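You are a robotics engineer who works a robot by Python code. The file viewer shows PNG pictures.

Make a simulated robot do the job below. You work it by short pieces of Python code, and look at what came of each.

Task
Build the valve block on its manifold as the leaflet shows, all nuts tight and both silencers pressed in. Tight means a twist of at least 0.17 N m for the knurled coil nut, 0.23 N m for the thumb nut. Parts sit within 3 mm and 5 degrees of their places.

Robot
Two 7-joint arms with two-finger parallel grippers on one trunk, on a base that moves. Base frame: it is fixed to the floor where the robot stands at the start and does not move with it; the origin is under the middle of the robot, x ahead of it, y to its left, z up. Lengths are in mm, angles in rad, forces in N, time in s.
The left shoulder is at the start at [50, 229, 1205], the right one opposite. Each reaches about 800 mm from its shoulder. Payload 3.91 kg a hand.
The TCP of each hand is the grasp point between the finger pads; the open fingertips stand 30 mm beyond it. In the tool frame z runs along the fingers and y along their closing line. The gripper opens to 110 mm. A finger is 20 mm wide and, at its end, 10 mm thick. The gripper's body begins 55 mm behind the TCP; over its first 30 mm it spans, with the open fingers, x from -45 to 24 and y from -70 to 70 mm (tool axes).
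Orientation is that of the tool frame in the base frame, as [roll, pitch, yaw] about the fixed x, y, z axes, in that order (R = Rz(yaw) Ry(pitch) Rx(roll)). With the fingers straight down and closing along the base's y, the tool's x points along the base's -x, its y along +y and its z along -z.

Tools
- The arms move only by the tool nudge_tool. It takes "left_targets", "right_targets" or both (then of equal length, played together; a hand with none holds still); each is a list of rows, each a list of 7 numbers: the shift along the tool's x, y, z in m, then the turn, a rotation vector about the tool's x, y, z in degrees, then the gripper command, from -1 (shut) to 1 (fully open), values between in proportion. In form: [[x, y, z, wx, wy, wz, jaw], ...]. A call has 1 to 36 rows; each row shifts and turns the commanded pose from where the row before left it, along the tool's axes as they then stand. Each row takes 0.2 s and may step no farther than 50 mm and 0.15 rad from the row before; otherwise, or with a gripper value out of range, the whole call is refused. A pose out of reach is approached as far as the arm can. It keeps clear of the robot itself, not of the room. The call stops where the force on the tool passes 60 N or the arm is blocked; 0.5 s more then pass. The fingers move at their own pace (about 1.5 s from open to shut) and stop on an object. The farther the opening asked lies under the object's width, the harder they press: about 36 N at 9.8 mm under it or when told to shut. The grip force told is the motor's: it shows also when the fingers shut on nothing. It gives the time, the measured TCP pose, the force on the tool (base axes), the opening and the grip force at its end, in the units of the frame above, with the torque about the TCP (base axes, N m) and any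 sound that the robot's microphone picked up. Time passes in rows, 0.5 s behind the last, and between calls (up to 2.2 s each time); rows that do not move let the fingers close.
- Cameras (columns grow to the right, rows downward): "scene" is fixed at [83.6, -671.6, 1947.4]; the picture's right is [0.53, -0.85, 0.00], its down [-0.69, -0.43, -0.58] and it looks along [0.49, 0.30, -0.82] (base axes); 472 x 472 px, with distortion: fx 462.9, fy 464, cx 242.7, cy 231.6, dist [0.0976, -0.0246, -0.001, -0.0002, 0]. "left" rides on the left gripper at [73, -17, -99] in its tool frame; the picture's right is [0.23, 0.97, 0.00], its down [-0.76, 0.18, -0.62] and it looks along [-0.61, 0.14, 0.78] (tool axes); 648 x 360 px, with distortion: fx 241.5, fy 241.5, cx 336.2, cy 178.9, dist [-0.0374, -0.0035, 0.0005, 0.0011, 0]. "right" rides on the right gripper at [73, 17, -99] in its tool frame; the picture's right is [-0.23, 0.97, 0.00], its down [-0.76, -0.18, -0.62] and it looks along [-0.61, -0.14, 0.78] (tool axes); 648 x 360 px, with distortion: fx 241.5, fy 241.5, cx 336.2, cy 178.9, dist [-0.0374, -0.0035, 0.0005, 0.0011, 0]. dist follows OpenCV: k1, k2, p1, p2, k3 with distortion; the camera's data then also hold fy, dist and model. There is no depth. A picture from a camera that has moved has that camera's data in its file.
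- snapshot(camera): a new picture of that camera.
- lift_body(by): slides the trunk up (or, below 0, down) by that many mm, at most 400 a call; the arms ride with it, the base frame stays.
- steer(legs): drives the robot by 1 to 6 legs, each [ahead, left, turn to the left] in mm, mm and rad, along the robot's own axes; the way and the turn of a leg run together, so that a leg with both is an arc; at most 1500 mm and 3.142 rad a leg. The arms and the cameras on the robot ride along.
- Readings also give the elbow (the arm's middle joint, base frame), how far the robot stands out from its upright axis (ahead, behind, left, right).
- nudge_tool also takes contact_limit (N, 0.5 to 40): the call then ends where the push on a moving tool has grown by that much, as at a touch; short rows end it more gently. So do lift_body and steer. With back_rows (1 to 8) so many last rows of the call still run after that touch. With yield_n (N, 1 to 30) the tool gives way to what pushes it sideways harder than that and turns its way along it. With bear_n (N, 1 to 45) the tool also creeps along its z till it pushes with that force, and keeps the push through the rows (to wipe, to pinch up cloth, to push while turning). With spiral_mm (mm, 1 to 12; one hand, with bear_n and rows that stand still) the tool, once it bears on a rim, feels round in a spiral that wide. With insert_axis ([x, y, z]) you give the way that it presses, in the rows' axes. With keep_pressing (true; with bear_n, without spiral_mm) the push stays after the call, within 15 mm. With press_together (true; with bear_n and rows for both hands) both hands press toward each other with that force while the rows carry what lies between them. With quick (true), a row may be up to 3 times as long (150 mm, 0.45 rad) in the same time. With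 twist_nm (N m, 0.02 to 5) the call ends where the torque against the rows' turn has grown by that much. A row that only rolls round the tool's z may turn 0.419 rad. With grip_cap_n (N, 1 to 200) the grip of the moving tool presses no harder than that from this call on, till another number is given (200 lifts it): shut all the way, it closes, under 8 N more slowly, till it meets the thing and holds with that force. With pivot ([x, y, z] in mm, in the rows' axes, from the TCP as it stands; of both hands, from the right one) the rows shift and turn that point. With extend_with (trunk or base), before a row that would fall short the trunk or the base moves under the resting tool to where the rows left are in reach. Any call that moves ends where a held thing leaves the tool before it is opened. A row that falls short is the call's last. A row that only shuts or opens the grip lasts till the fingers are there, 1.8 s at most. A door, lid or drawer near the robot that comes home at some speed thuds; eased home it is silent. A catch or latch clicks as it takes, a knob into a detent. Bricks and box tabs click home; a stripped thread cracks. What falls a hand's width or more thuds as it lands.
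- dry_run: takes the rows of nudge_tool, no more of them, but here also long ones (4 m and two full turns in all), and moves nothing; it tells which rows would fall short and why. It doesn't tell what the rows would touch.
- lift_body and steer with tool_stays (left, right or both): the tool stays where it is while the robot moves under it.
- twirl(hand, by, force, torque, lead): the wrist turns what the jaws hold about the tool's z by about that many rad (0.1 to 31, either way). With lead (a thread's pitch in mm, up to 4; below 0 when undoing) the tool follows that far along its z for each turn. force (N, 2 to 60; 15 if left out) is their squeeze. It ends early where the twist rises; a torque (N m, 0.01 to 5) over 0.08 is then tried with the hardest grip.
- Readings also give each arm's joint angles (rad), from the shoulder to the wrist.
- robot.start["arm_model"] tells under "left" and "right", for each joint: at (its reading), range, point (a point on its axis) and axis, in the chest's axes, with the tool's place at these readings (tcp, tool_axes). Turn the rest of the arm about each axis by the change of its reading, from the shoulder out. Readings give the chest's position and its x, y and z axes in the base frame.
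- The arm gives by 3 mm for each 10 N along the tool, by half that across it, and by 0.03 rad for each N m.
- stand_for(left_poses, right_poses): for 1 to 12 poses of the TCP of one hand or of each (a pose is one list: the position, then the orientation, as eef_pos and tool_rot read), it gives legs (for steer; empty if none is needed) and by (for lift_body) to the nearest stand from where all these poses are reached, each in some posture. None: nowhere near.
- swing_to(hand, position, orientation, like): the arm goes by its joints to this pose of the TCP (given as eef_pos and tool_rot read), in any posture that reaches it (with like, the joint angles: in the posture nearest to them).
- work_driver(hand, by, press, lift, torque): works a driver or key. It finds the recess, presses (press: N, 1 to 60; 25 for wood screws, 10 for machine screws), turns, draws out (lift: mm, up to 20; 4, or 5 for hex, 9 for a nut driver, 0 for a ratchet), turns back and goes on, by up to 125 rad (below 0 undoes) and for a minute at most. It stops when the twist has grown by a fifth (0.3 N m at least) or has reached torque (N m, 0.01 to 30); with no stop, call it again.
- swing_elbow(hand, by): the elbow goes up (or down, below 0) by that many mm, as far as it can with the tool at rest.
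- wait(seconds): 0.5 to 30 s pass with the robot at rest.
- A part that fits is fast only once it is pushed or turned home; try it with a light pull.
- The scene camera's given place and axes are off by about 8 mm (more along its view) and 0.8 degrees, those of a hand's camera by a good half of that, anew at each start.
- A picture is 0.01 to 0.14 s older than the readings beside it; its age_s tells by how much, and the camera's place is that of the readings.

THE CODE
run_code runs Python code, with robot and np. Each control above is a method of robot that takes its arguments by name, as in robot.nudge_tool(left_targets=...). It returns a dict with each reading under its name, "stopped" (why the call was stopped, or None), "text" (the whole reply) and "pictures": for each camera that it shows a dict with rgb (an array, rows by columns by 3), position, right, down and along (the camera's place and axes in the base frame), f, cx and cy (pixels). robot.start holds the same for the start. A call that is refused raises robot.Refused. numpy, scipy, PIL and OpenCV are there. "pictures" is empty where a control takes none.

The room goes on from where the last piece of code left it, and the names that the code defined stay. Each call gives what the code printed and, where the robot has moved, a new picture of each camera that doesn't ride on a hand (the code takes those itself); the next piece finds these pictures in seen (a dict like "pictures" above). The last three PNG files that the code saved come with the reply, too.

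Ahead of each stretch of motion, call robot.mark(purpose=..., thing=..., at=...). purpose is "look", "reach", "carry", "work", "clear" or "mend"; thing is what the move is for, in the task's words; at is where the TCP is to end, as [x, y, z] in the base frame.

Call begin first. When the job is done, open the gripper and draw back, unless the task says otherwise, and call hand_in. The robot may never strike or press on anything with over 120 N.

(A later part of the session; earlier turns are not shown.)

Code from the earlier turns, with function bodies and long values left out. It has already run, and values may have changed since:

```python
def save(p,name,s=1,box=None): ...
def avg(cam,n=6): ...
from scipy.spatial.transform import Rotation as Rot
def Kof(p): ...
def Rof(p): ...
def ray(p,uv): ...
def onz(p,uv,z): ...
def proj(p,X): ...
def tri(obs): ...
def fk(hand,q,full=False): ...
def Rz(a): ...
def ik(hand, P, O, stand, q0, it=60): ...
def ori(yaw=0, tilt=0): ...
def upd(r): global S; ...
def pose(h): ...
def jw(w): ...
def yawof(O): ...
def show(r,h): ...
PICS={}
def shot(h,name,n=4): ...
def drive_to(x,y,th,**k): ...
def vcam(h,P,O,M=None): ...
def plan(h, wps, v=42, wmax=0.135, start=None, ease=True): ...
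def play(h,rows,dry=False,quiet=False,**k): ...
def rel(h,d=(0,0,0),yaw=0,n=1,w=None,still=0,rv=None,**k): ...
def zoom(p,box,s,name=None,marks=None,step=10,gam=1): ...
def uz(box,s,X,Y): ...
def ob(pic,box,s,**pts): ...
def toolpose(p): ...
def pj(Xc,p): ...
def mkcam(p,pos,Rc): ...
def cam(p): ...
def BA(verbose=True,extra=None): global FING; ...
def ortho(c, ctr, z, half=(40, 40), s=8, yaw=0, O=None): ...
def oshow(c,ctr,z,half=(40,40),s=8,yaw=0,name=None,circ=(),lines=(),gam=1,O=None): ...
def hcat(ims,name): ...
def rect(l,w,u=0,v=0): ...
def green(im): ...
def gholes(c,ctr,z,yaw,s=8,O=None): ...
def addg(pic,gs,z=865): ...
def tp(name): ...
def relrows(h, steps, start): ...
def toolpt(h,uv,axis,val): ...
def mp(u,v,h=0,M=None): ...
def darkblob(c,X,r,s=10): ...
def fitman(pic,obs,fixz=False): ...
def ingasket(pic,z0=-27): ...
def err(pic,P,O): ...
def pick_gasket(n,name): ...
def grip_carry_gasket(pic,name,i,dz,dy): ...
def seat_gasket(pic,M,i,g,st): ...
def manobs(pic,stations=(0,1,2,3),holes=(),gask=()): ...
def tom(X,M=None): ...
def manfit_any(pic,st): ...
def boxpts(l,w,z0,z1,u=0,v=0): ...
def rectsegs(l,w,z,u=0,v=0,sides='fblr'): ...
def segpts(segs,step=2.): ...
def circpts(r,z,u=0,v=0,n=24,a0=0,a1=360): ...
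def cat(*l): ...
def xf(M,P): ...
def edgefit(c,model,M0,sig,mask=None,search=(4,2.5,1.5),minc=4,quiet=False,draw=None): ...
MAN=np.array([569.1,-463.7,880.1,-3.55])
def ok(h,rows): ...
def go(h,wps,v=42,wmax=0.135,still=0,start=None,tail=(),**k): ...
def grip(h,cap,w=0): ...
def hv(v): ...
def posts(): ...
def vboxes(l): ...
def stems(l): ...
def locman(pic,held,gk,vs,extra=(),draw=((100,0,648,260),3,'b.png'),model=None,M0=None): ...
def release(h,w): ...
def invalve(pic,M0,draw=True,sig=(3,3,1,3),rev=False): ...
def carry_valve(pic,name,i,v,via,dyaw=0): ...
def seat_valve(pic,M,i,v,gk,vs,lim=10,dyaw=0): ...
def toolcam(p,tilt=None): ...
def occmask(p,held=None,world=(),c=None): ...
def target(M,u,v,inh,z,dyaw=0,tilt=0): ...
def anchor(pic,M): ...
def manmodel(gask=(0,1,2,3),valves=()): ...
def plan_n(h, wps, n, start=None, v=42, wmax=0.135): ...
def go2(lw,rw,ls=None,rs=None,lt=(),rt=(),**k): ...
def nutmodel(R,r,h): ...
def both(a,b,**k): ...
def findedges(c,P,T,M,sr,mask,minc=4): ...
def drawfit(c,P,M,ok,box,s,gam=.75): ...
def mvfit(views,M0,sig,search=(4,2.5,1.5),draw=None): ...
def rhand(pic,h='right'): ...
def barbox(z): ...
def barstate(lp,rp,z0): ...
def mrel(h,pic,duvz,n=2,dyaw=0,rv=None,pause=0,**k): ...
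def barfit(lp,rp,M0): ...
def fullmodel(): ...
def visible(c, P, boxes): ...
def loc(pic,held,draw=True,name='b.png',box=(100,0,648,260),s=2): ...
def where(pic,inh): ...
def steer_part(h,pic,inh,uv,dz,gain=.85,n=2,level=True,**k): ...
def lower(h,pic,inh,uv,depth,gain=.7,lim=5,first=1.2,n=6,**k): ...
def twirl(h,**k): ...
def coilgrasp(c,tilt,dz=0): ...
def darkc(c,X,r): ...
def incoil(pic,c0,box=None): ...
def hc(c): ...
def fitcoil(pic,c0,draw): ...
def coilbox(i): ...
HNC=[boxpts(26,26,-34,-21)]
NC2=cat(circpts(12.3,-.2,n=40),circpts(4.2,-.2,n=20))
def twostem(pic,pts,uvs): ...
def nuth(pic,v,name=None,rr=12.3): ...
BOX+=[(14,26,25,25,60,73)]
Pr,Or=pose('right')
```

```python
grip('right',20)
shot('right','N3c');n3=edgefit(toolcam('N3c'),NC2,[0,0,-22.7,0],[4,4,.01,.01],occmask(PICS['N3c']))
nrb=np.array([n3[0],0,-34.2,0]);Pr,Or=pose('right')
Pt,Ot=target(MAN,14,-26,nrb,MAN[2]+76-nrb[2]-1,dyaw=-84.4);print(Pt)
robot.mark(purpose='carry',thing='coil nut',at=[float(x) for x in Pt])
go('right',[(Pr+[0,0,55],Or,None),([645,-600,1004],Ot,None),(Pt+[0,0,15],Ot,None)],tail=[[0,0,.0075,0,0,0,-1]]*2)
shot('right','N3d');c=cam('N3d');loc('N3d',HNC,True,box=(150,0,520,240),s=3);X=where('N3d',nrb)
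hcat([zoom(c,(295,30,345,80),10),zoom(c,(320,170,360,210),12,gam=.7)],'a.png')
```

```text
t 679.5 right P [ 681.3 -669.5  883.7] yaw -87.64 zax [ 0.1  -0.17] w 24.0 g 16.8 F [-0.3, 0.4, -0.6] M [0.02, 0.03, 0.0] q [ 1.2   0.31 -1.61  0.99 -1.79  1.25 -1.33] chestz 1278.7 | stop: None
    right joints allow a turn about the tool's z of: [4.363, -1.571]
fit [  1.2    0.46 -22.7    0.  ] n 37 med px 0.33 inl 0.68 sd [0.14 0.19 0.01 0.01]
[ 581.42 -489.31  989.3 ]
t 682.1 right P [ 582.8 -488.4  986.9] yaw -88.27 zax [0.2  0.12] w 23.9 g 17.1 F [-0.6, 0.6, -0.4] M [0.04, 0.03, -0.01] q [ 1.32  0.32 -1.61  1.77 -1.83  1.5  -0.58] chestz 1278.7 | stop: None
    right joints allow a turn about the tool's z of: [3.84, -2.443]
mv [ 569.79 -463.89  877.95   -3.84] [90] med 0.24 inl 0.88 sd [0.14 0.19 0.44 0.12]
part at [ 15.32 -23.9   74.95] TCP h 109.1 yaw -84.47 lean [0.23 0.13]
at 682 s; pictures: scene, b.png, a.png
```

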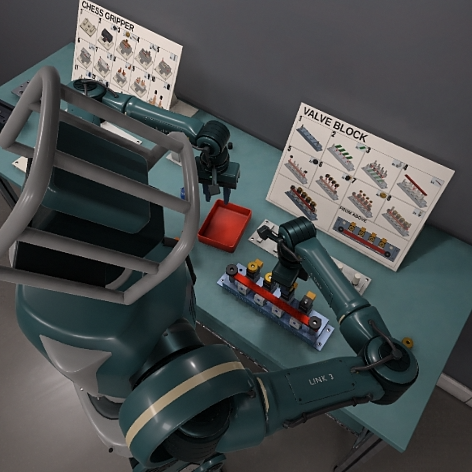

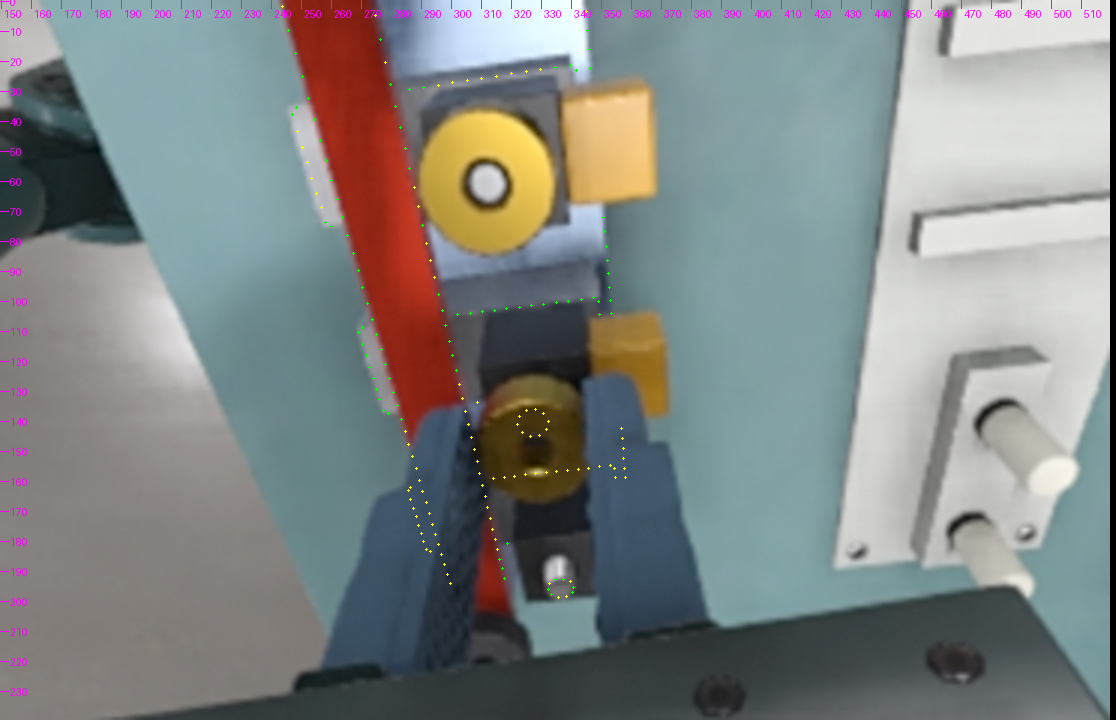

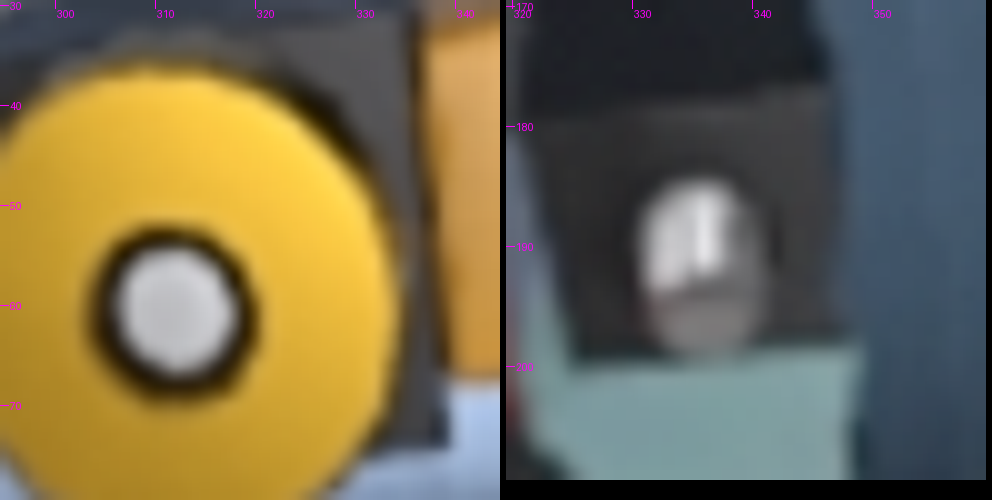

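```python
def inh(pic):
    return edgefit(toolcam(pic),NC2,[0,0,-22.7,0],[4,4,.01,.01],occmask(PICS[pic]),quiet=True)
print(inh('N2c'),inh('N2g'),inh('N3c'),inh('N3d'))
twostem('N2g',[(14,78,70),(14,-26,70)],[(316.3,53.8),(336.5,200.5)]);where('N2g',[inh('N2c')[0],0,-34.2,0])
twostem('N3d',[(14,26,70),(14,-78,70)],[(312.1,60.5),(336.2,195.6)]);X=where('N3d',nrb)
hcat([zoom(PICS[n],(295,115,360,180),8,gam=.6) for n in('N2g','N3d')],'a.png')
```

```text
[ -0.01  -0.   -22.7    0.  ] [  0.87  -0.49 -22.7   -0.  ] [  1.2    0.46 -22.7    0.  ] [  1.81   0.45 -22.7   -0.  ]
two [ 569.41 -464.53  879.38   -3.66] [ 0.  0. -0. -0.]
part at [13.52 24.6  64.58] TCP h 98.8 yaw -83.13 lean [0.87 0.45]
two [ 568.98 -464.34  877.4    -3.47] [-0.  0.  0.  0.]
part at [ 15.94 -23.5   75.49] TCP h 109.7 yaw -84.85 lean [0.24 0.13]
at 682 s; pictures: a.png
```

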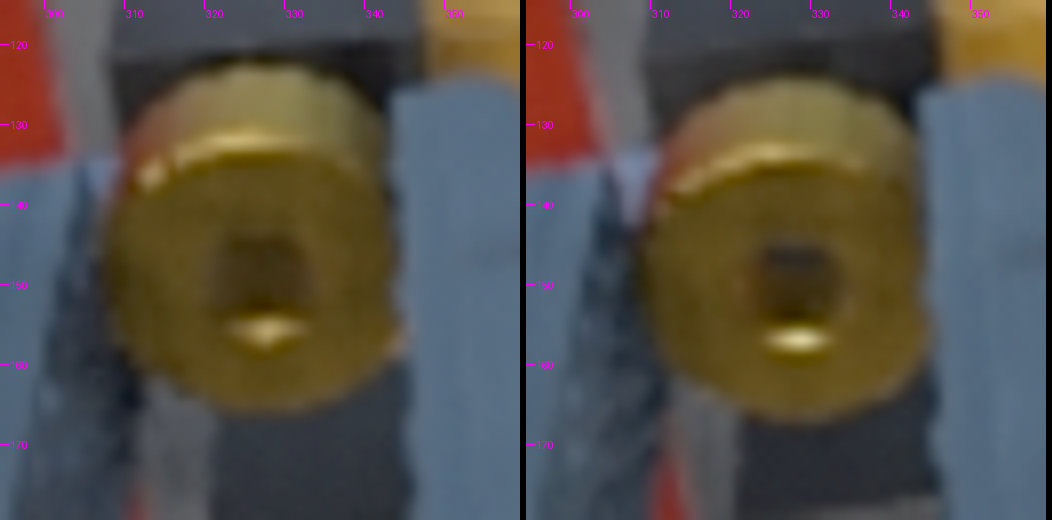

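```python
steer_part('right','N3d',nrb,(13.9,-26.2),-1.5,gain=.8)
shot('right','N3e');c=cam('N3e');loc('N3e',HNC,False);X=where('N3e',nrb)
hcat([zoom(c,(295,30,345,80),10),zoom(c,(320,170,360,210),12,gam=.7)],'a.png')
```

```text
part at [ 15.94 -23.5   75.49] TCP h 109.7 yaw -84.85 lean [0.24 0.13]
t 682.8 right P [ 580.8 -490.3  985.7] yaw -88.16 zax [-0.26 -0.07] w 23.9 g 17.3 F [0.0, -0.3, -1.1] M [0.0, -0.03, -0.01] q [ 1.32  0.33 -1.62  1.77 -1.83  1.5  -0.58] chestz 1278.7 | stop: None
    right joints allow a turn about the tool's z of: [3.84, -2.443]
mv [ 568.88 -464.71  877.34   -3.7 ] [96] med 0.23 inl 0.81 sd [0.12 0.14 0.39 0.11]
part at [ 13.42 -26.11  74.13] TCP h 108.3 yaw -84.52 lean [-0.26 -0.14]
at 683 s; pictures: scene, a.png
```

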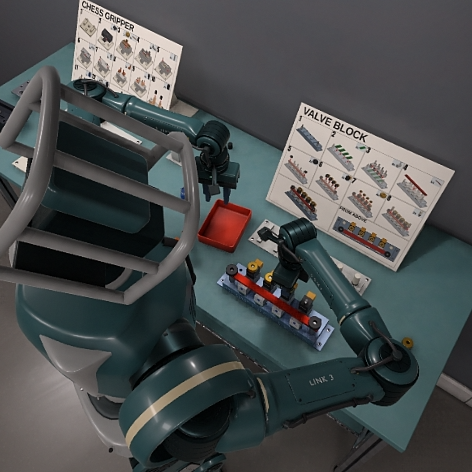

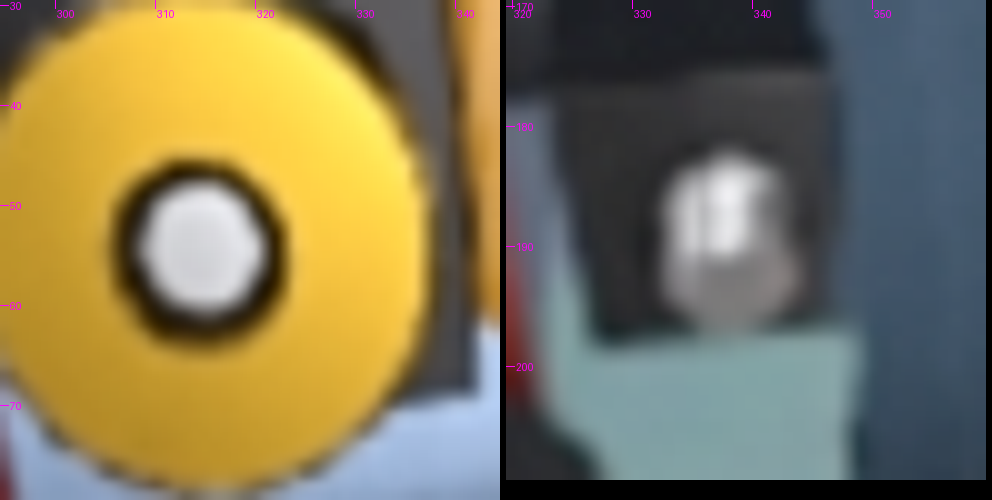

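```python
twostem('N3e',[(14,26,70),(14,-78,70)],[(314.7,54.1),(338.2,193.5)]);X=where('N3e',nrb)
r=play('right',[[0,0,.0015,0,0,0,-1]]*8,contact_limit=5)
shot('right','N3f');c=cam('N3f');loc('N3f',HNC,False);X=where('N3f',nrb)
hcat([zoom(c,(295,30,345,80),10),zoom(c,(320,170,360,210),12,gam=.7)],'a.png')
```

```text
two [ 568.43 -463.92  877.69   -3.46] [-0.  0.  0.  0.]
part at [ 13.81 -26.93  73.77] TCP h 108.0 yaw -84.75 lean [-0.26 -0.14]
t 684.4 right P [ 579.5 -491.   984.3] yaw -88.16 zax [-0.32 -0.07] w 23.9 g 17.2 F [-0.1, 1.6, -0.2] M [-0.03, -0.02, 0.01] q [ 1.32  0.33 -1.62  1.77 -1.83  1.5  -0.58] chestz 1278.7 | stop: stopped in row 5 (right hand): the force on the tool changed by as much as was asked; the commanded pose now lies on the row's line, as far along as the tool got
    right joints allow a turn about the tool's z of: [3.84, -2.443] / stopped in row 5 (right hand): the force on the tool changed by as much as was asked; the commanded pose now lies on the row's line, as far along as the tool got
mv [ 568.72 -464.72  877.17   -3.72] [91] med 0.20 inl 0.89 sd [0.11 0.14 0.38 0.11]
part at [ 13.34 -25.91  72.22] TCP h 106.4 yaw -84.47 lean [-0.26 -0.18]
at 684 s; pictures: scene, a.png
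```

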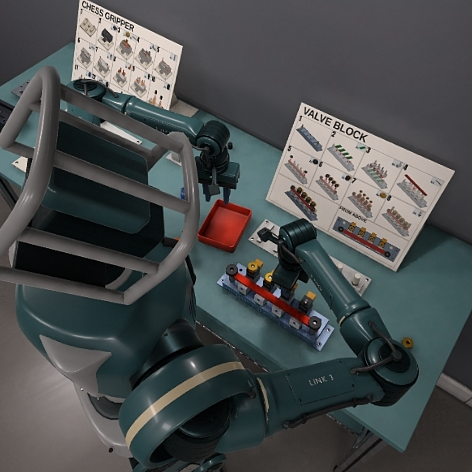

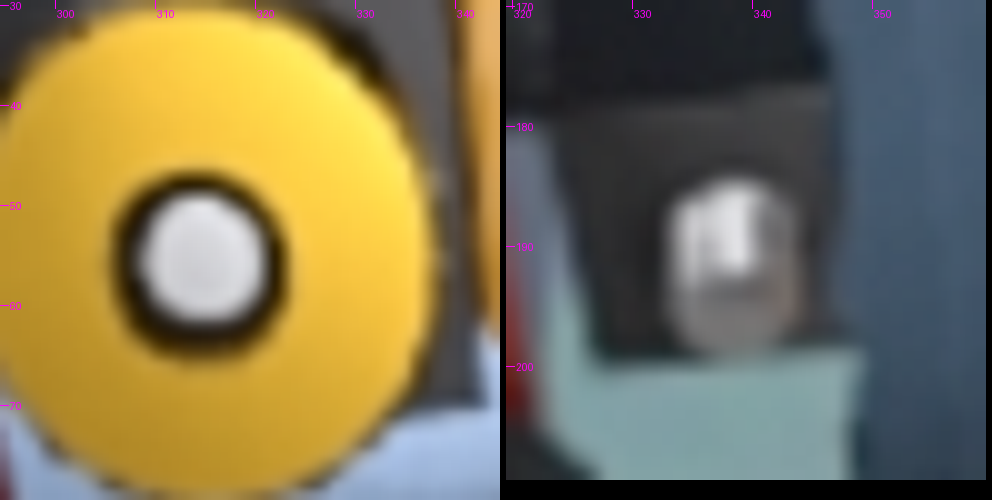

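```python
robot.mark(purpose='work',thing='coil nut',at=[581.,-490.,980.])
r=play('right',[[0,0,0,0,0,0,-1]]*3,bear_n=8,spiral_mm=1.5)
shot('right','N3g');c=cam('N3g');loc('N3g',HNC,False);X=where('N3g',nrb)
hcat([zoom(c,(295,30,345,80),10),zoom(c,(320,170,360,210),12,gam=.7)],'a.png');zoom(c,(270,100,390,200),6,gam=.6).save('b.png')
```

```text
t 701.4 right P [ 583.7 -488.8  979.3] yaw -87.64 zax [-0.31 -0.36] w 23.6 g 20.7 F [-1.6, 0.0, 7.6] M [-0.07, 0.1, -0.11] q [ 1.31  0.32 -1.62  1.76 -1.84  1.49 -0.6 ] chestz 1278.7 | stop: None
    right joints allow a turn about the tool's z of: [3.84, -2.443] / the right tool went since the first touch: [1.6, 1.2, -4.5]
mv [ 569.6  -464.64  877.41   -3.66] [90] med 0.22 inl 0.94 sd [0.12 0.13 0.37 0.11]
part at [ 14.73 -24.63  67.19] TCP h 101.4 yaw -83.95 lean [-0.25 -0.35]
at 701 s; pictures: scene, a.png, b.png
```

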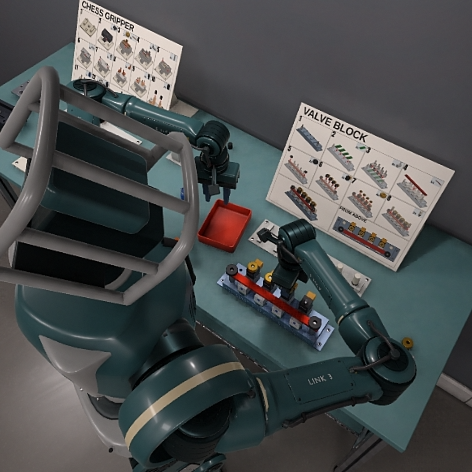

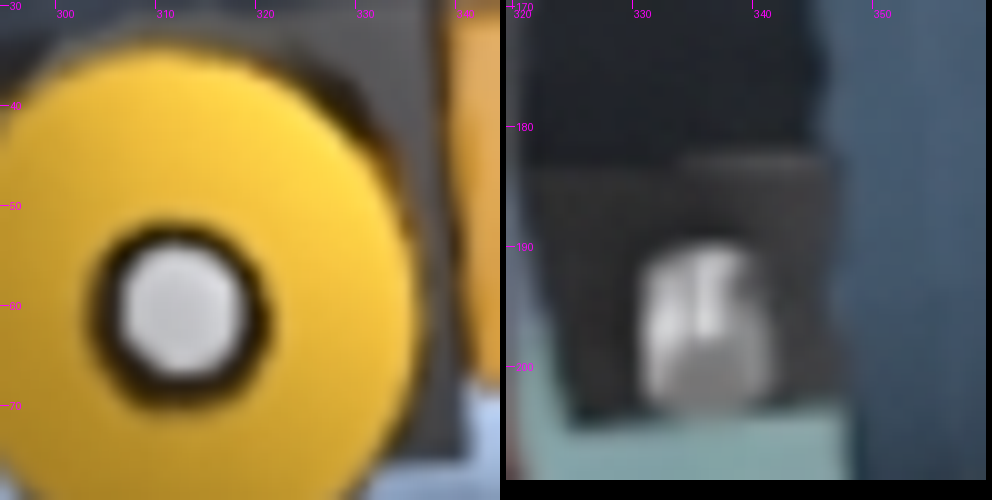

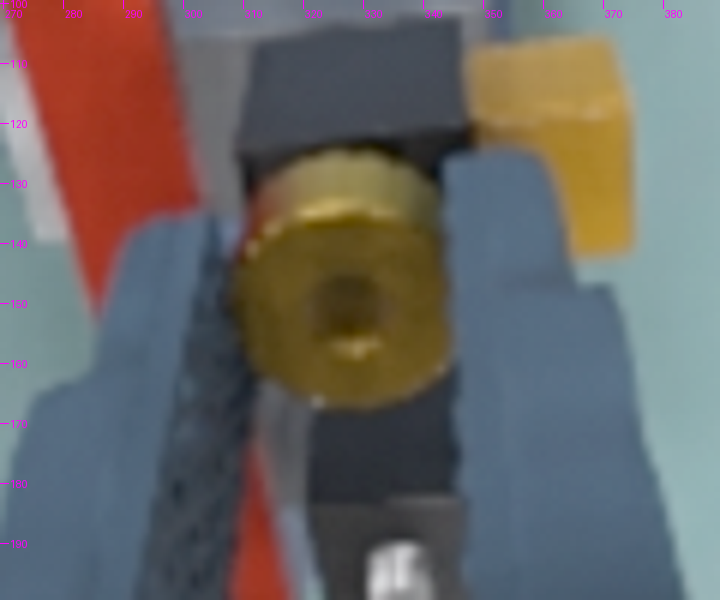

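```python
r=play('right',[[0,0,0,0,0,22.5,-1]]*8,bear_n=4,twist_nm=0.15)
if not r['stopped']:
    r=twirl('right',by=31,force=15,lead=1.25,torque=0.26)
p=shot('right','N3h');loc('N3h',[boxpts(50,30,-60,-21)],True,box=(150,0,520,240),s=3);print(tom(tp('N3h')[0]));nuth('N3h',-26)
```

```text
t 703.6 right P [ 582.1 -490.2  979.1] yaw 91.42 zax [-0.08 -0.46] w 23.6 g 20.6 F [0.2, -1.3, 3.0] M [-0.02, 0.02, 0.0] q [ 1.02  0.29 -1.3   1.76 -2.08  1.76  2.45] chestz 1278.8 | stop: None
    right joints allow a turn about the tool's z of: [0.698, -5.585]
t 769.9 right P [ 582.2 -490.2  975.2] yaw 71.08 zax [0.06 0.28] w 37.5 g 0.1 F [0.3, -0.3, -0.4] M [0.0, 0.02, 0.0] q [ 0.99  0.29 -1.27  1.76 -2.1   1.76  2.79] chestz 1278.7 | stop: None
    fingers rolled: 19.199 / strokes: 7
   keys ['left_mean force', 'right_mean force', 'fingers rolled', 'strokes']
mv [ 570.53 -462.46  879.34   -3.66] [177] med 0.21 inl 0.93 sd [0.05 0.12 0.3  0.05]
[ 13.52 -27.01  95.67]
N3h -26 top h 72.9
at 770 s; pictures: scene, b.png
```

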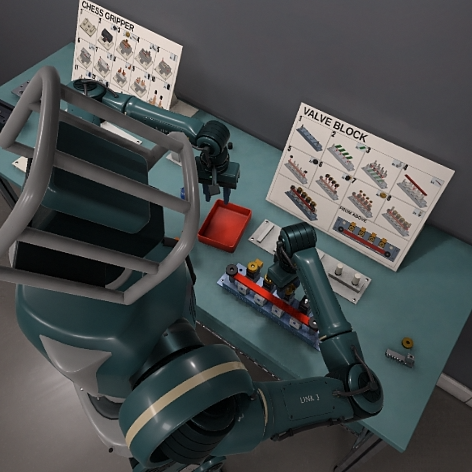

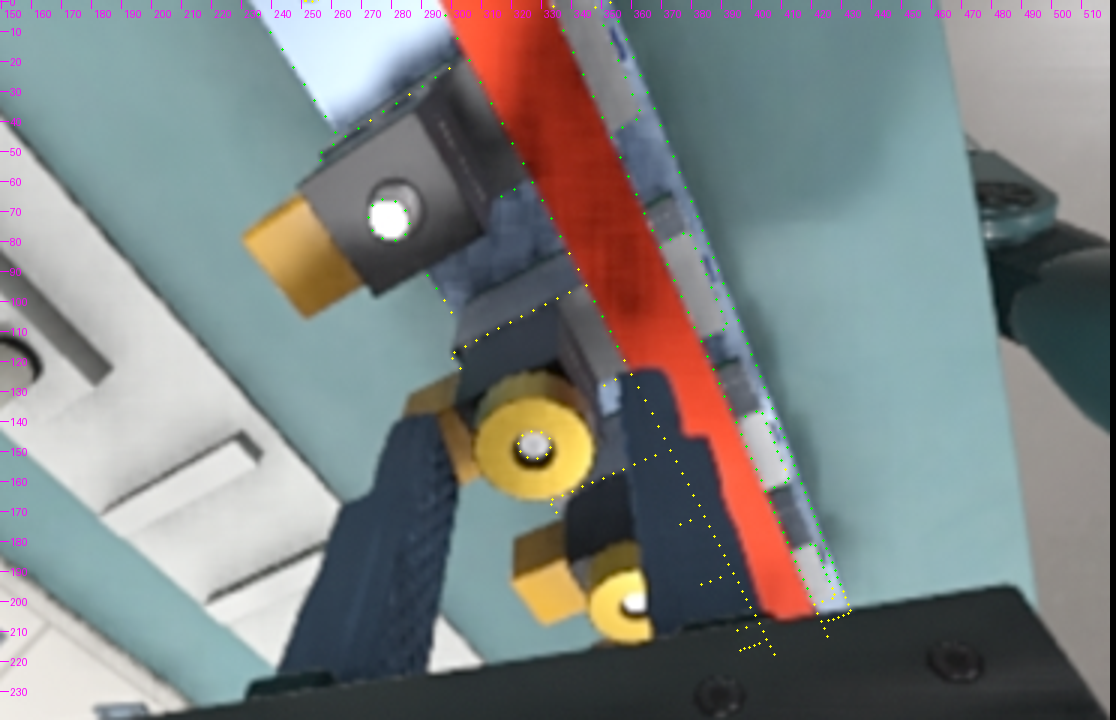

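```python
r=twirl('right',by=18,force=15,lead=1.0,torque=0.26)
p=shot('right','N3i');loc('N3i',[boxpts(50,30,-60,-21)],True,box=(150,0,520,240),s=3);print(tom(tp('N3i')[0]));nuth('N3i',-26);nuth('N3i',26)
```

```text
t 802.7 right P [ 581.9 -490.1  975. ] yaw -178.11 zax [0.1  0.32] w 37.6 g 0.1 F [-0.7, -0.8, -0.7] M [-0.03, 0.05, 0.0] q [ 1.18  0.33 -1.5   1.76 -1.94  1.58  0.94] chestz 1278.7 | stop: the twist at the wrist rose to the torque asked for
    fingers rolled: 4.276 / strokes: 4 / stopped: the twist at the wrist rose to the torque asked for
   keys ['left_mean force', 'right_mean force', 'fingers rolled', 'strokes']
mv [ 569.57 -462.7   879.15   -3.71] [161] med 0.23 inl 0.88 sd [0.11 0.11 0.24 0.04]
[ 14.07 -26.3   95.56]
N3i -26 top h 73.8
N3i 26 top h 73.8
at 803 s; pictures: scene, b.png
```

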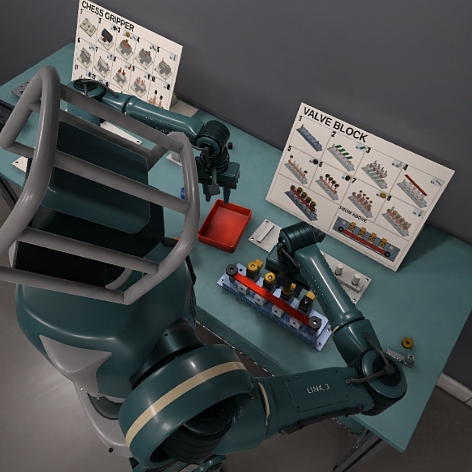

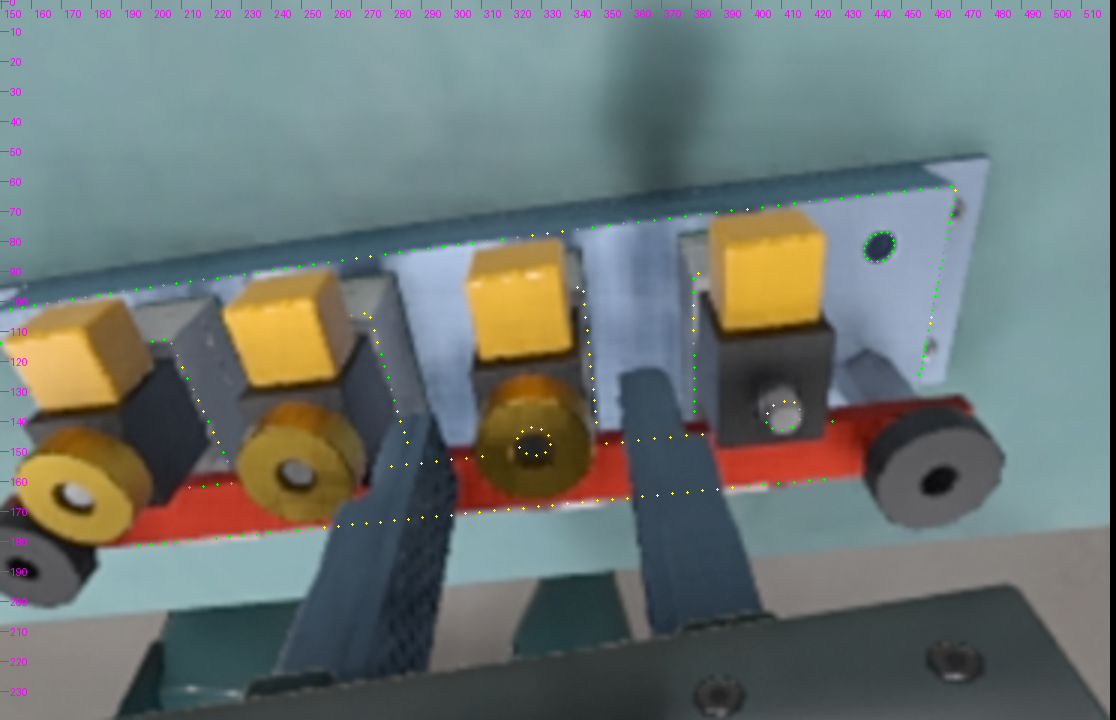

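```python
BOX+=[(14,-26,25,25,60,73)]
c=cam('N3d');mk=proj(c,np.array([[733.3,-564.8,905.6],[733.3,-564.8,868],[729.9,-614.9,905.6],[729.9,-614.9,868]]))
zoom(c,(440,105,530,205),9,marks=mk,gam=.9).save('a.png')
# finger room at the holes
def room(vh,yaw,w,tiph):
    a=np.radians(yaw);ex=np.array([np.cos(a),np.sin(a)]);ey=np.array([-np.sin(a),np.cos(a)]);sg=np.sign(vh);best=99
    for th,h0 in((10,tiph),(15,tiph+28)):
        pts=np.array([np.array([22,vh])+x*ex+s*(w/2+t)*ey for x in np.linspace(-10,10,11) for t in np.linspace(0,th,6) for s in(-1,1)])
        def bx(u0,u1,v0,v1): return np.hypot(np.maximum(0,np.maximum(u0-pts[:,0],pts[:,0]-u1)),np.maximum(0,np.maximum(v0-pts[:,1]*sg,pts[:,1]*sg-v1))).min()
        ci=lambda u,v,r:(np.hypot(pts[:,0]-u,pts[:,1]*sg-v)-r).min()
        for d,top in((bx(-32,32,65,91),32),(bx(2,28,66,90),61),(bx(28,45,68,88),59),(ci(14,78,12.5),73),(ci(-16,120,15.5),57),(bx(-25,-7,0,132),40)):
            if h0<top+2:best=min(best,d)
    return best
for yw in range(-90,90,15): print(yw,[round(room(120,yw,w,t),1) for w,t in((14,17),(24,17),(24,22))],[round(room(-120,yw,w,t),1) for w,t in((14,17),(24,17),(24,22))])
print([k for k in PICS])
```

```text
-90 [np.float64(0.5), np.float64(-4.5), np.float64(-4.5)] [np.float64(0.5), np.float64(-4.5), np.float64(-4.5)]
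-75 [np.float64(-0.8), np.float64(-5.8), np.float64(-5.8)] [np.float64(-0.8), np.float64(-5.8), np.float64(-5.8)]
-60 [np.float64(-1.4), np.float64(-4.7), np.float64(-4.7)] [np.float64(-1.4), np.float64(-4.7), np.float64(-4.7)]
-45 [np.float64(2.1), np.float64(1.4), np.float64(1.4)] [np.float64(2.1), np.float64(1.4), np.float64(1.4)]
-30 [np.float64(5.9), np.float64(1.5), np.float64(1.5)] [np.float64(5.9), np.float64(1.6), np.float64(1.6)]
-15 [np.float64(6.2), np.float64(1.3), np.float64(1.3)] [np.float64(6.1), np.float64(1.3), np.float64(1.3)]
0 [np.float64(7.5), np.float64(2.5), np.float64(2.5)] [np.float64(7.5), np.float64(2.5), np.float64(2.5)]
15 [np.float64(6.1), np.float64(1.3), np.float64(1.3)] [np.float64(6.2), np.float64(1.3), np.float64(1.3)]
30 [np.float64(5.9), np.float64(1.6), np.float64(1.6)] [np.float64(5.9), np.float64(1.5), np.float64(1.5)]
45 [np.float64(2.1), np.float64(1.4), np.float64(1.4)] [np.float64(2.1), np.float64(1.4), np.float64(1.4)]
60 [np.float64(-1.4), np.float64(-4.7), np.float64(-4.7)] [np.float64(-1.4), np.float64(-4.7), np.float64(-4.7)]
75 [np.float64(-0.8), np.float64(-5.8), np.float64(-5.8)] [np.float64(-0.8), np.float64(-5.8), np.float64(-5.8)]
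['L0', 'R0', 'L1', 'R1', 'L2', 'L3', 'S0', 'L4', 'L5', 'L6', 'L7', 'L8', 'L9', 'La', 'Lag', 'Lah', 'Lahs', 'Lb', 'Lbg', 'Lbh', 'Lbhs', 'Lc', 'Lcg', 'Lch', 'Lchs', 'VA1', 'VA2', 'VA3', 'VA3h', 'VA3hs', 'VB1', 'VB2', 'VB2h', 'VB2hs', 'VC1', 'VC2', 'VC2h', 'VC3', 'VC3s', 'VD1', 'VD2', 'VD3', 'VD4', 'VD5', 'VD6', 'R2', 'VD7', 'T1', 'B1', 'T2', 'B2', 'B3', 'T3', 'B4', 'T4', 'T5', 'B5', 'T6', 'B6', 'T7', 'B7', 'T8', 'B8', 'T9', 'B9', 'Ta', 'Ba', 'Tb', 'U1', 'Tc', 'Td', 'Te', 'U2', 'U3', 'U4', 'U5', 'U6', 'U7', 'U8', 'Tf', 'C2a', 'C3a', 'C2b', 'C3b', 'C2c', 'C3c', 'C2d', 'C2e', 'C3d', 'C3e', 'C1a', 'C4a', 'C1b', 'C4b', 'C1c', 'C1d', 'C1e', 'N1a', 'C4c', 'C4d', 'C4e', 'N1b', 'N2a', 'N1c', 'N1d', 'N2b', 'N1e', 'N1f', 'N1g', 'N1h', 'N1i', 'N2c', 'N2d', 'N2e', 'N2f', 'N2g', 'N2h', 'N2i', 'N3a', 'N3b', 'N3c', 'N3d', 'N3e', 'N3f', 'N3g', 'N3h', 'N3i']
at 803 s; pictures: a.png
```

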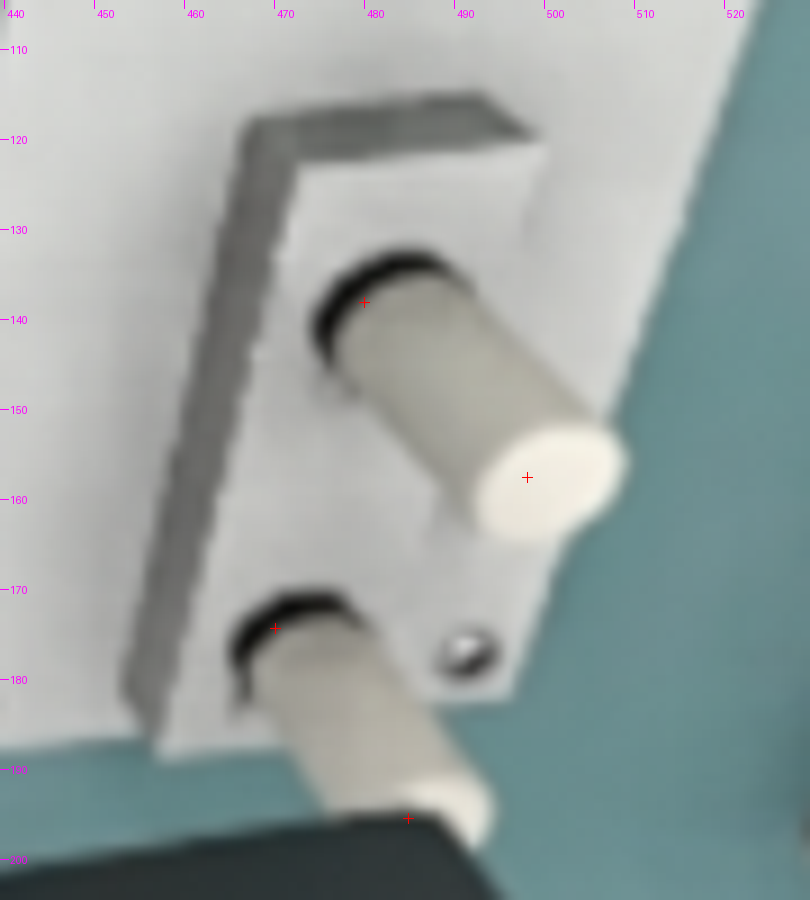

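```python
Pl,Ol=pose('left');Pr,Or=pose('right')
robot.mark(purpose='reach',thing='coil nut and silencer',at=[655.3,-787.8,914.])
rw=[(Pr+[0,0,30],Or,37.5),([620,-640,1008],Or,None),([655.3,-787.8,975],ori(-178),None),([655.3,-787.8,914],ori(-178),None)]
lw=[([705,-300,1020],ori(70),30),([728,-500,1005],ori(150),None),([733.5,-565,975],ori(176.5),None),([733.5,-565,948],ori(176.5),None)]
n=max(len(plan('left',lw)),len(plan('right',rw)));a=plan_n('left',lw,n,None);b=plan_n('right',rw,n,None)
print(n,robot.dry_run(left_targets=a,right_targets=b)['text'])
def trace(h,rows):
    P,O=pose(h);out=[]
    for r_ in rows: P=P+O@np.array(r_[:3])*1000;O=O@Rot.from_rotvec(np.radians(r_[3:6])).as_matrix();out.append(P)
    return np.array(out)
A,B=trace('left',a),trace('right',b);print(np.c_[A,B,np.linalg.norm(A-B,axis=1)].round(0))
```

```text
22 every row is in reach
[[ 692. -222. 1020.  582. -490.  985.  292.]
 [ 694. -233. 1020.  582. -490. 1004.  281.]
 [ 696. -245. 1020.  586. -508. 1007.  285.]
 [ 698. -258. 1020.  591. -527. 1007.  290.]
 [ 701. -271. 1020.  596. -545. 1007.  294.]
 [ 703. -286. 1020.  601. -564. 1008.  297.]
 [ 705. -300. 1020.  606. -583. 1008.  300.]
 [ 707. -316. 1020.  610. -602. 1008.  302.]
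 [ 710. -334. 1019.  615. -621. 1008.  302.]
 [ 712. -352. 1019.  620. -640. 1008.  302.]
 [ 714. -372. 1018.  624. -658. 1008.  301.]
 [ 717. -392. 1016.  629. -677. 1006.  299.]
 [ 719. -412. 1015.  634. -696. 1004.  296.]
 [ 721. -433. 1013.  638. -715. 1002.  294.]
 [ 723. -454. 1011.  642. -733.  999.  291.]
 [ 725. -474. 1009.  647. -752.  995.  289.]
 [ 727. -494. 1006.  651. -770.  989.  287.]
 [ 729. -515. 1003.  655. -786.  980.  282.]
 [ 731. -540.  996.  655. -788.  961.  262.]
 [ 733. -559.  986.  655. -788.  941.  246.]
 [ 734. -565.  965.  655. -788.  922.  240.]
 [ 734. -565.  948.  655. -788.  914.  239.]]
at 803 s; pictures: scene
```

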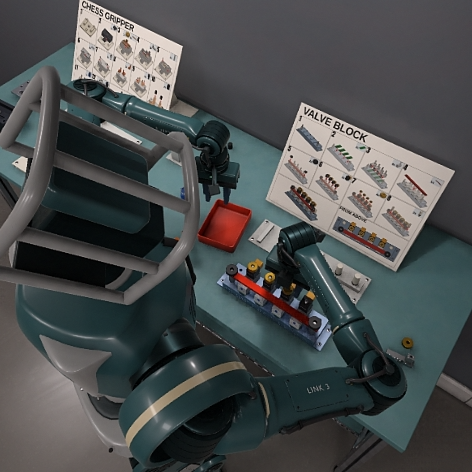

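```python
both(a,b)
shot('right','N4a');shot('left','S1a')
N4=edgefit(cam('N4a'),NC2,[655.3,-787.8,860.5,0],[4,4,.05,.01],occmask(PICS['N4a']),search=(7,4,2.5,1.5),draw=((220,40,440,220),4,'b.png'))
c=cam('S1a');zoom(c,(270,60,470,220),5,marks=proj(c,np.array([[733.3,-564.8,905.6],[733.3,-564.8,868],[729.9,-614.9,905.6],[729.9,-614.9,868]]))).save('a.png')
```

```text
t 807.6 left P [ 732.2 -563.4  950.2] yaw 176.45 zax [-0.07 -0.26] w 30.3 g 0.0 F [-0.8, -0.1, 0.7] M [0.02, -0.01, -0.01] q [ 1.19 -0.07 -1.27  0.78 -2.06  1.51  1.19] chestz 1278.7 | stop: None
    left joints allow a turn about the tool's z of: [4.189, -1.92] / right joints allow a turn about the tool's z of: [3.142, -2.967]
t 807.6 right P [ 655.  -789.   914.6] yaw -178.11 zax [-0.17 -0.15] w 37.6 g 0.0 F [-0.6, 0.1, 0.0] M [0.02, 0.0, -0.02] q [ 1.19  0.48 -1.41  0.92 -1.83  1.35 -0.04] chestz 1278.7 | stop: None
    left joints allow a turn about the tool's z of: [4.189, -1.92] / right joints allow a turn about the tool's z of: [3.142, -2.967]
fit [ 656.34 -786.54  860.5    -0.  ] n 60 med px 0.29 inl 0.93 sd [0.12 0.12 0.05 0.01]
at 808 s; pictures: scene, b.png, a.png
```

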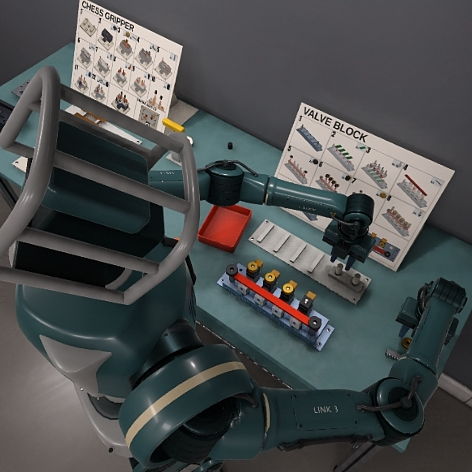

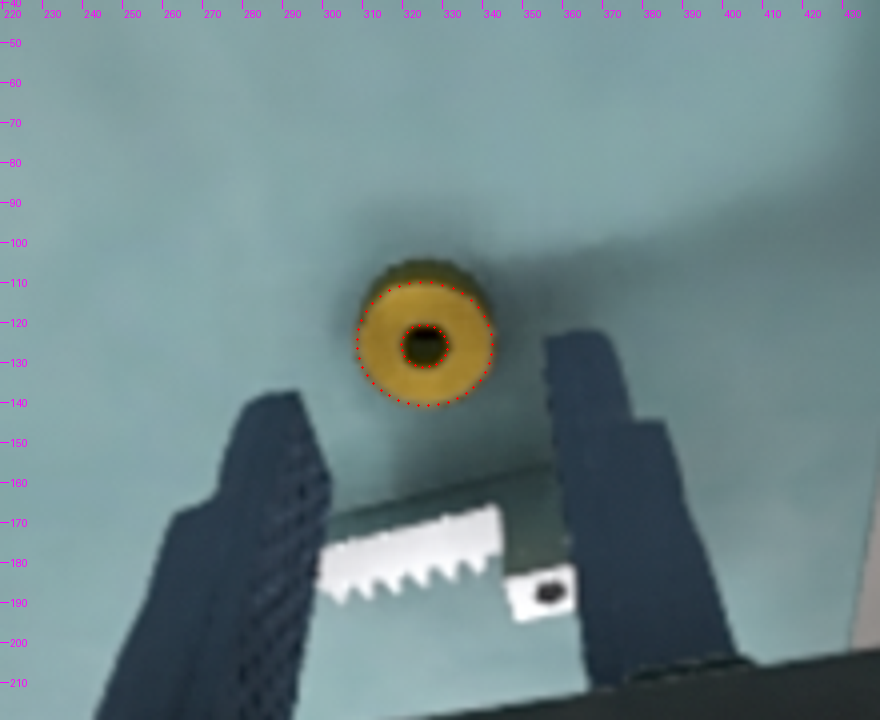

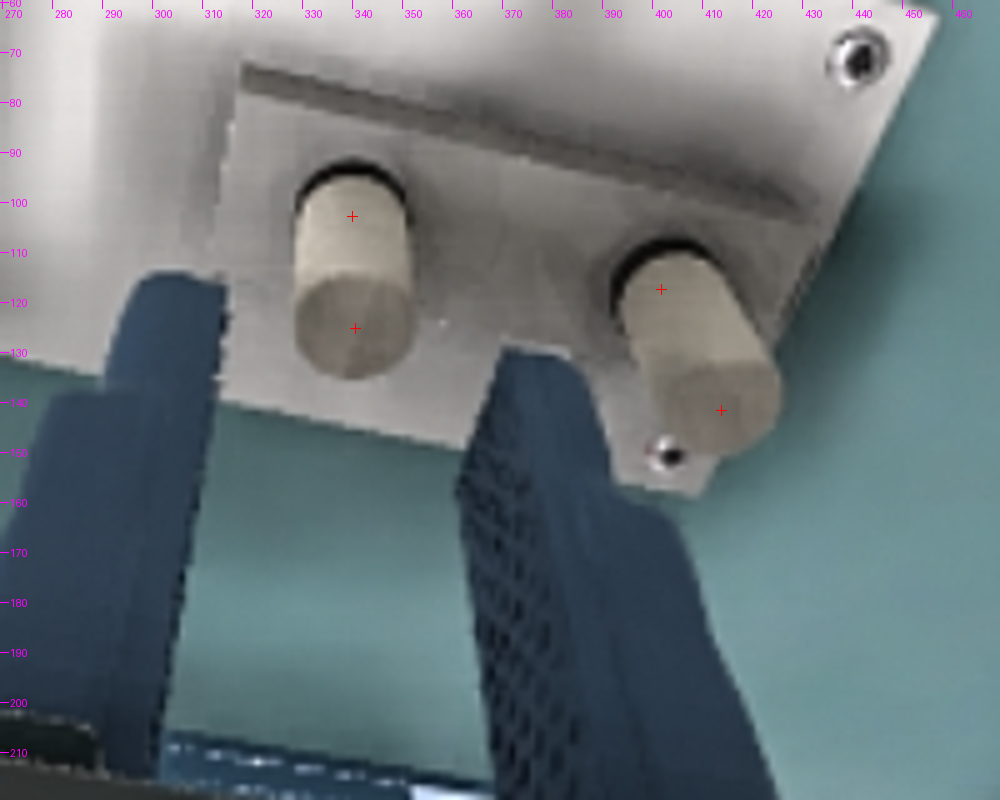

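```python
c=cam('S1a')
for rr in (7,7.5,8,8.5):
    M=edgefit(c,circpts(rr,0,n=36),[733.3,-564.8,905.6,0],[4,4,.05,.01],occmask(PICS['S1a']),search=(3,2,1.5))
for rr in (8,8.5,9,9.5):
    M2=edgefit(c,circpts(rr,0,n=24,a0=-85,a1=85),[M[0],M[1],868,0],[.05,.05,5,.01],None,search=(2,1.5))
```

```text
fit [ 733.32 -563.97  905.6     0.  ] n 29 med px 0.24 inl 0.83 sd [0.17 0.13 0.05 0.01]
fit [ 733.35 -564.62  905.6     0.  ] n 34 med px 0.16 inl 0.94 sd [0.12 0.13 0.05 0.01]
fit [ 733.82 -564.73  905.6     0.  ] n 31 med px 0.40 inl 0.74 sd [0.18 0.17 0.05 0.01]
fit [ 734.43 -564.22  905.6     0.  ] n 25 med px 0.30 inl 0.72 sd [0.16 0.18 0.05 0.01]
fit [ 734.43 -564.22  869.94   -0.  ] n 19 med px 0.18 inl 0.89 sd [0.05 0.05 0.47 0.01]
fit [ 734.42 -564.21  871.56    0.  ] n 20 med px 0.18 inl 0.90 sd [0.05 0.05 0.44 0.01]
fit [ 734.43 -564.23  873.27    0.  ] n 17 med px 0.16 inl 0.94 sd [0.05 0.05 0.45 0.01]
fit [ 734.43 -564.21  881.3    -0.  ] n 14 med px 0.33 inl 0.93 sd [0.05 0.05 0.55 0.01]
at 808 s; pictures: none, as the robot has not moved
```

```python
robot.mark(purpose='reach',thing='coil nut and silencer',at=[656.3,-786.5,882.7])
go2([([733.4,-564.6,913.],ori(176.5),None)],[([656.4,-786.5,882.7],ori(-178),None)])
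shot('right','N4b');shot('left','S1b')
n4=edgefit(toolcam('N4b'),NC2,[0,0,860.5-pose('right')[0][2],0],[4,4,.01,.01],occmask(PICS['N4b']),draw=((270,100,390,200),6,'b.png'))
SC=circpts(7.5,0,n=36)
s1=edgefit(toolcam('S1b'),SC,[0,0,905.6-pose('left')[0][2],0],[4,4,.01,.01],occmask(PICS['S1b']),draw=((280,90,400,200),6,'a.png'))
```

```text
t 808.4 left P [ 732.3 -565.   913.1] yaw 176.45 zax [0.02 0.32] w 30.3 g 0.0 F [0.5, 0.0, 0.3] M [0.01, 0.03, -0.01] q [ 1.15 -0.13 -1.3   0.63 -2.08  1.42  1.13] chestz 1278.8 | stop: None
    left joints allow a turn about the tool's z of: [4.189, -1.92] / right joints allow a turn about the tool's z of: [3.142, -2.793]
t 808.4 right P [ 655.4 -786.7  882. ] yaw -178.11 zax [0.23 0.04] w 37.6 g 0.0 F [0.2, -0.5, 0.4] M [0.03, 0.02, -0.02] q [ 1.14  0.44 -1.42  0.84 -1.84  1.28 -0.08] chestz 1278.8 | stop: None
    left joints allow a turn about the tool's z of: [4.189, -1.92] / right joints allow a turn about the tool's z of: [3.142, -2.793]
fit [  0.04   0.27 -21.5    0.  ] n 60 med px 0.39 inl 0.90 sd [0.12 0.12 0.01 0.01]
fit [-0.42 -0.59 -7.5   0.  ] n 29 med px 0.46 inl 0.72 sd [0.15 0.19 0.01 0.01]
at 808 s; pictures: scene, b.png, a.png
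```

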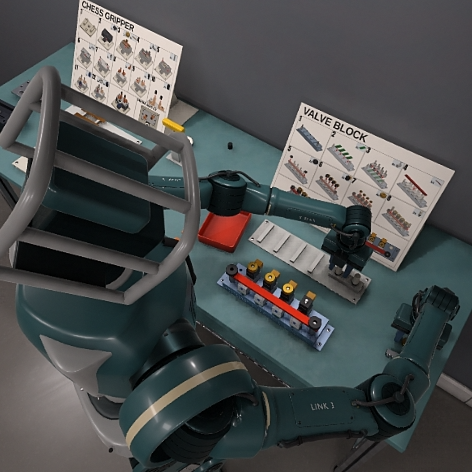

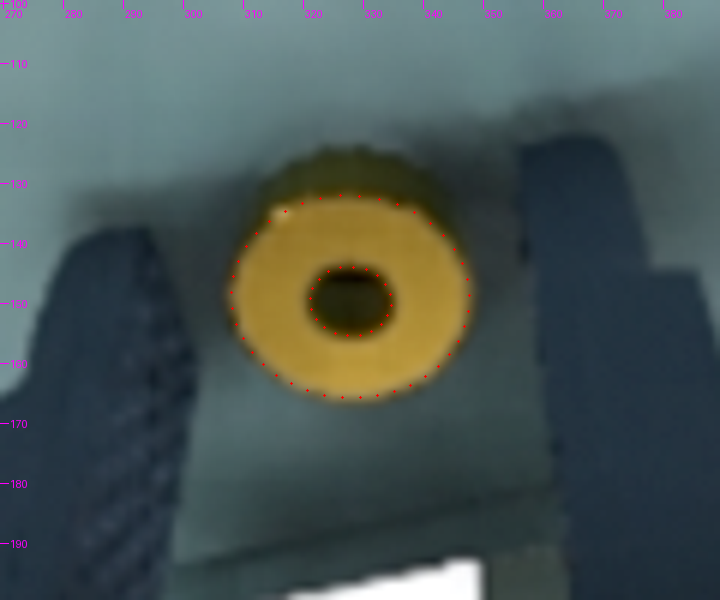

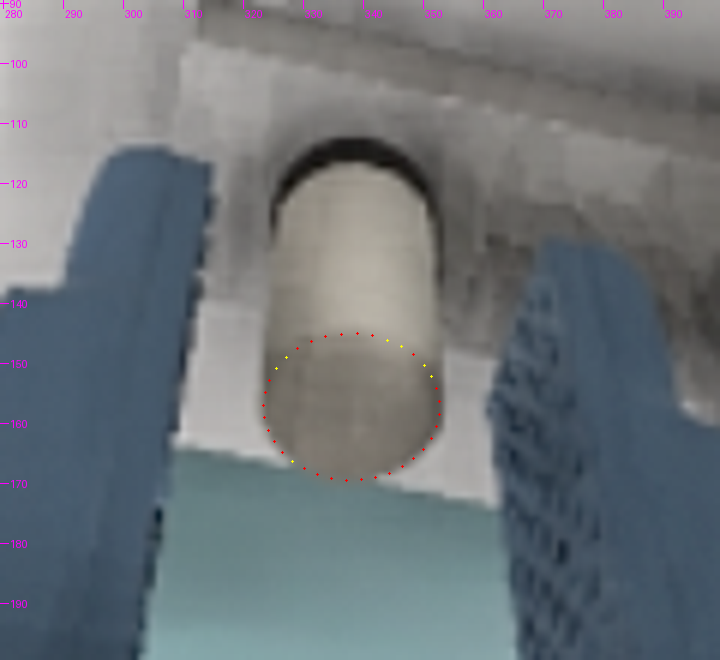

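```python
both([[0]*6+[-1]],[[0]*6+[-1]],grip_cap_n=22)
shot('right','N4c');shot('left','S1c')
n4=edgefit(toolcam('N4c'),NC2,[0,0,-21.5,0],[4,4,.01,.01],occmask(PICS['N4c']))
s1=edgefit(toolcam('S1c'),SC,[0,0,-7.5,0],[4,4,.01,.01],occmask(PICS['S1c']))
nrb=np.array([n4[0],0,-33.,0]);Pl,Ol=pose('left');Pr,Or=pose('right')
Pt,Ot=target(MAN,14.3,-77.6,nrb,MAN[2]+76-nrb[2],dyaw=-84.4);print(Pt)
robot.mark(purpose='carry',thing='coil nut',at=[float(x) for x in Pt])
rw=[(Pr+[0,0,60],Or,None),([635,-720,1003],ori(-150),None),(Pt+[0,-12,16],Ot,None),(Pt+[0,0,12],Ot,None)]
lw=[(Pl+[0,0,45],Ol,None),([725,-500,990],Ol,None),([690,-330,1000],Ol,None),([660,-262,1000],Ol,None)]
n=max(len(plan('left',lw)),len(plan('right',rw)));a=plan_n('left',lw,n,None);b=plan_n('right',rw,n,None)+[[0,0,.006,0,0,0,-1]]*2;a+=[[0]*6+[-1]]*2
t=robot.dry_run(left_targets=a,right_targets=b)['text'];print(n,t)
A,B=trace('left',a),trace('right',b);print(np.c_[A,B,np.linalg.norm(A-B,axis=1)].round(0))
```

```text
t 809.6 left P [ 732.5 -564.7  912.8] yaw 176.45 zax [0.13 0.31] w 15.4 g 19.7 F [0.5, -0.5, -0.2] M [-0.02, 0.0, 0.02] q [ 1.15 -0.13 -1.3   0.63 -2.08  1.42  1.13] chestz 1278.7 | stop: None
    left joints allow a turn about the tool's z of: [4.189, -1.92] / right joints allow a turn about the tool's z of: [3.142, -2.793]
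t 809.6 right P [ 655.4 -786.4  882.1] yaw -178.05 zax [ 0.35 -0.08] w 23.9 g 20.8 F [-0.3, -0.1, 0.6] M [-0.03, -0.03, -0.04] q [ 1.14  0.44 -1.42  0.84 -1.84  1.28 -0.08] chestz 1278.7 | stop: None
    left joints allow a turn about the tool's z of: [4.189, -1.92] / right joints allow a turn about the tool's z of: [3.142, -2.793]
fit [  0.05  -0.07 -21.5   -0.  ] n 39 med px 0.40 inl 0.90 sd [0.13 0.23 0.01 0.01]
fit [-0.17  1.08 -7.5  -0.  ] n 11 med px 0.43 inl 0.82 sd [0.19 0.66 0.01 0.01]
[ 578.57 -541.99  989.1 ]
15 every row is in reach
[[ 732. -565.  926.  655. -786.  902.  236.]
 [ 732. -565.  953.  655. -786.  943.  235.]
 [ 731. -551.  973.  653. -778.  966.  240.]
 [ 728. -527.  984.  647. -759.  986.  246.]
 [ 725. -501.  990.  640. -736.  999.  250.]
 [ 721. -475.  993.  633. -715. 1003.  256.]
 [ 717. -449.  995.  626. -698. 1004.  265.]
 [ 712. -423.  997.  618. -681. 1004.  275.]
 [ 707. -397.  998.  609. -664. 1004.  285.]
 [ 701. -371.  999.  600. -646. 1005.  293.]
 [ 694. -345. 1000.  592. -628. 1005.  300.]
 [ 687. -320. 1000.  585. -607. 1005.  304.]
 [ 677. -295. 1000.  580. -583. 1005.  304.]
 [ 665. -271. 1000.  579. -556. 1005.  298.]
 [ 660. -262. 1000.  579. -542. 1001.  292.]
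 [ 660. -262. 1000.  579. -542.  995.  292.]
 [ 660. -262. 1000.  579. -542.  989.  292.]]
at 810 s; pictures: scene
```

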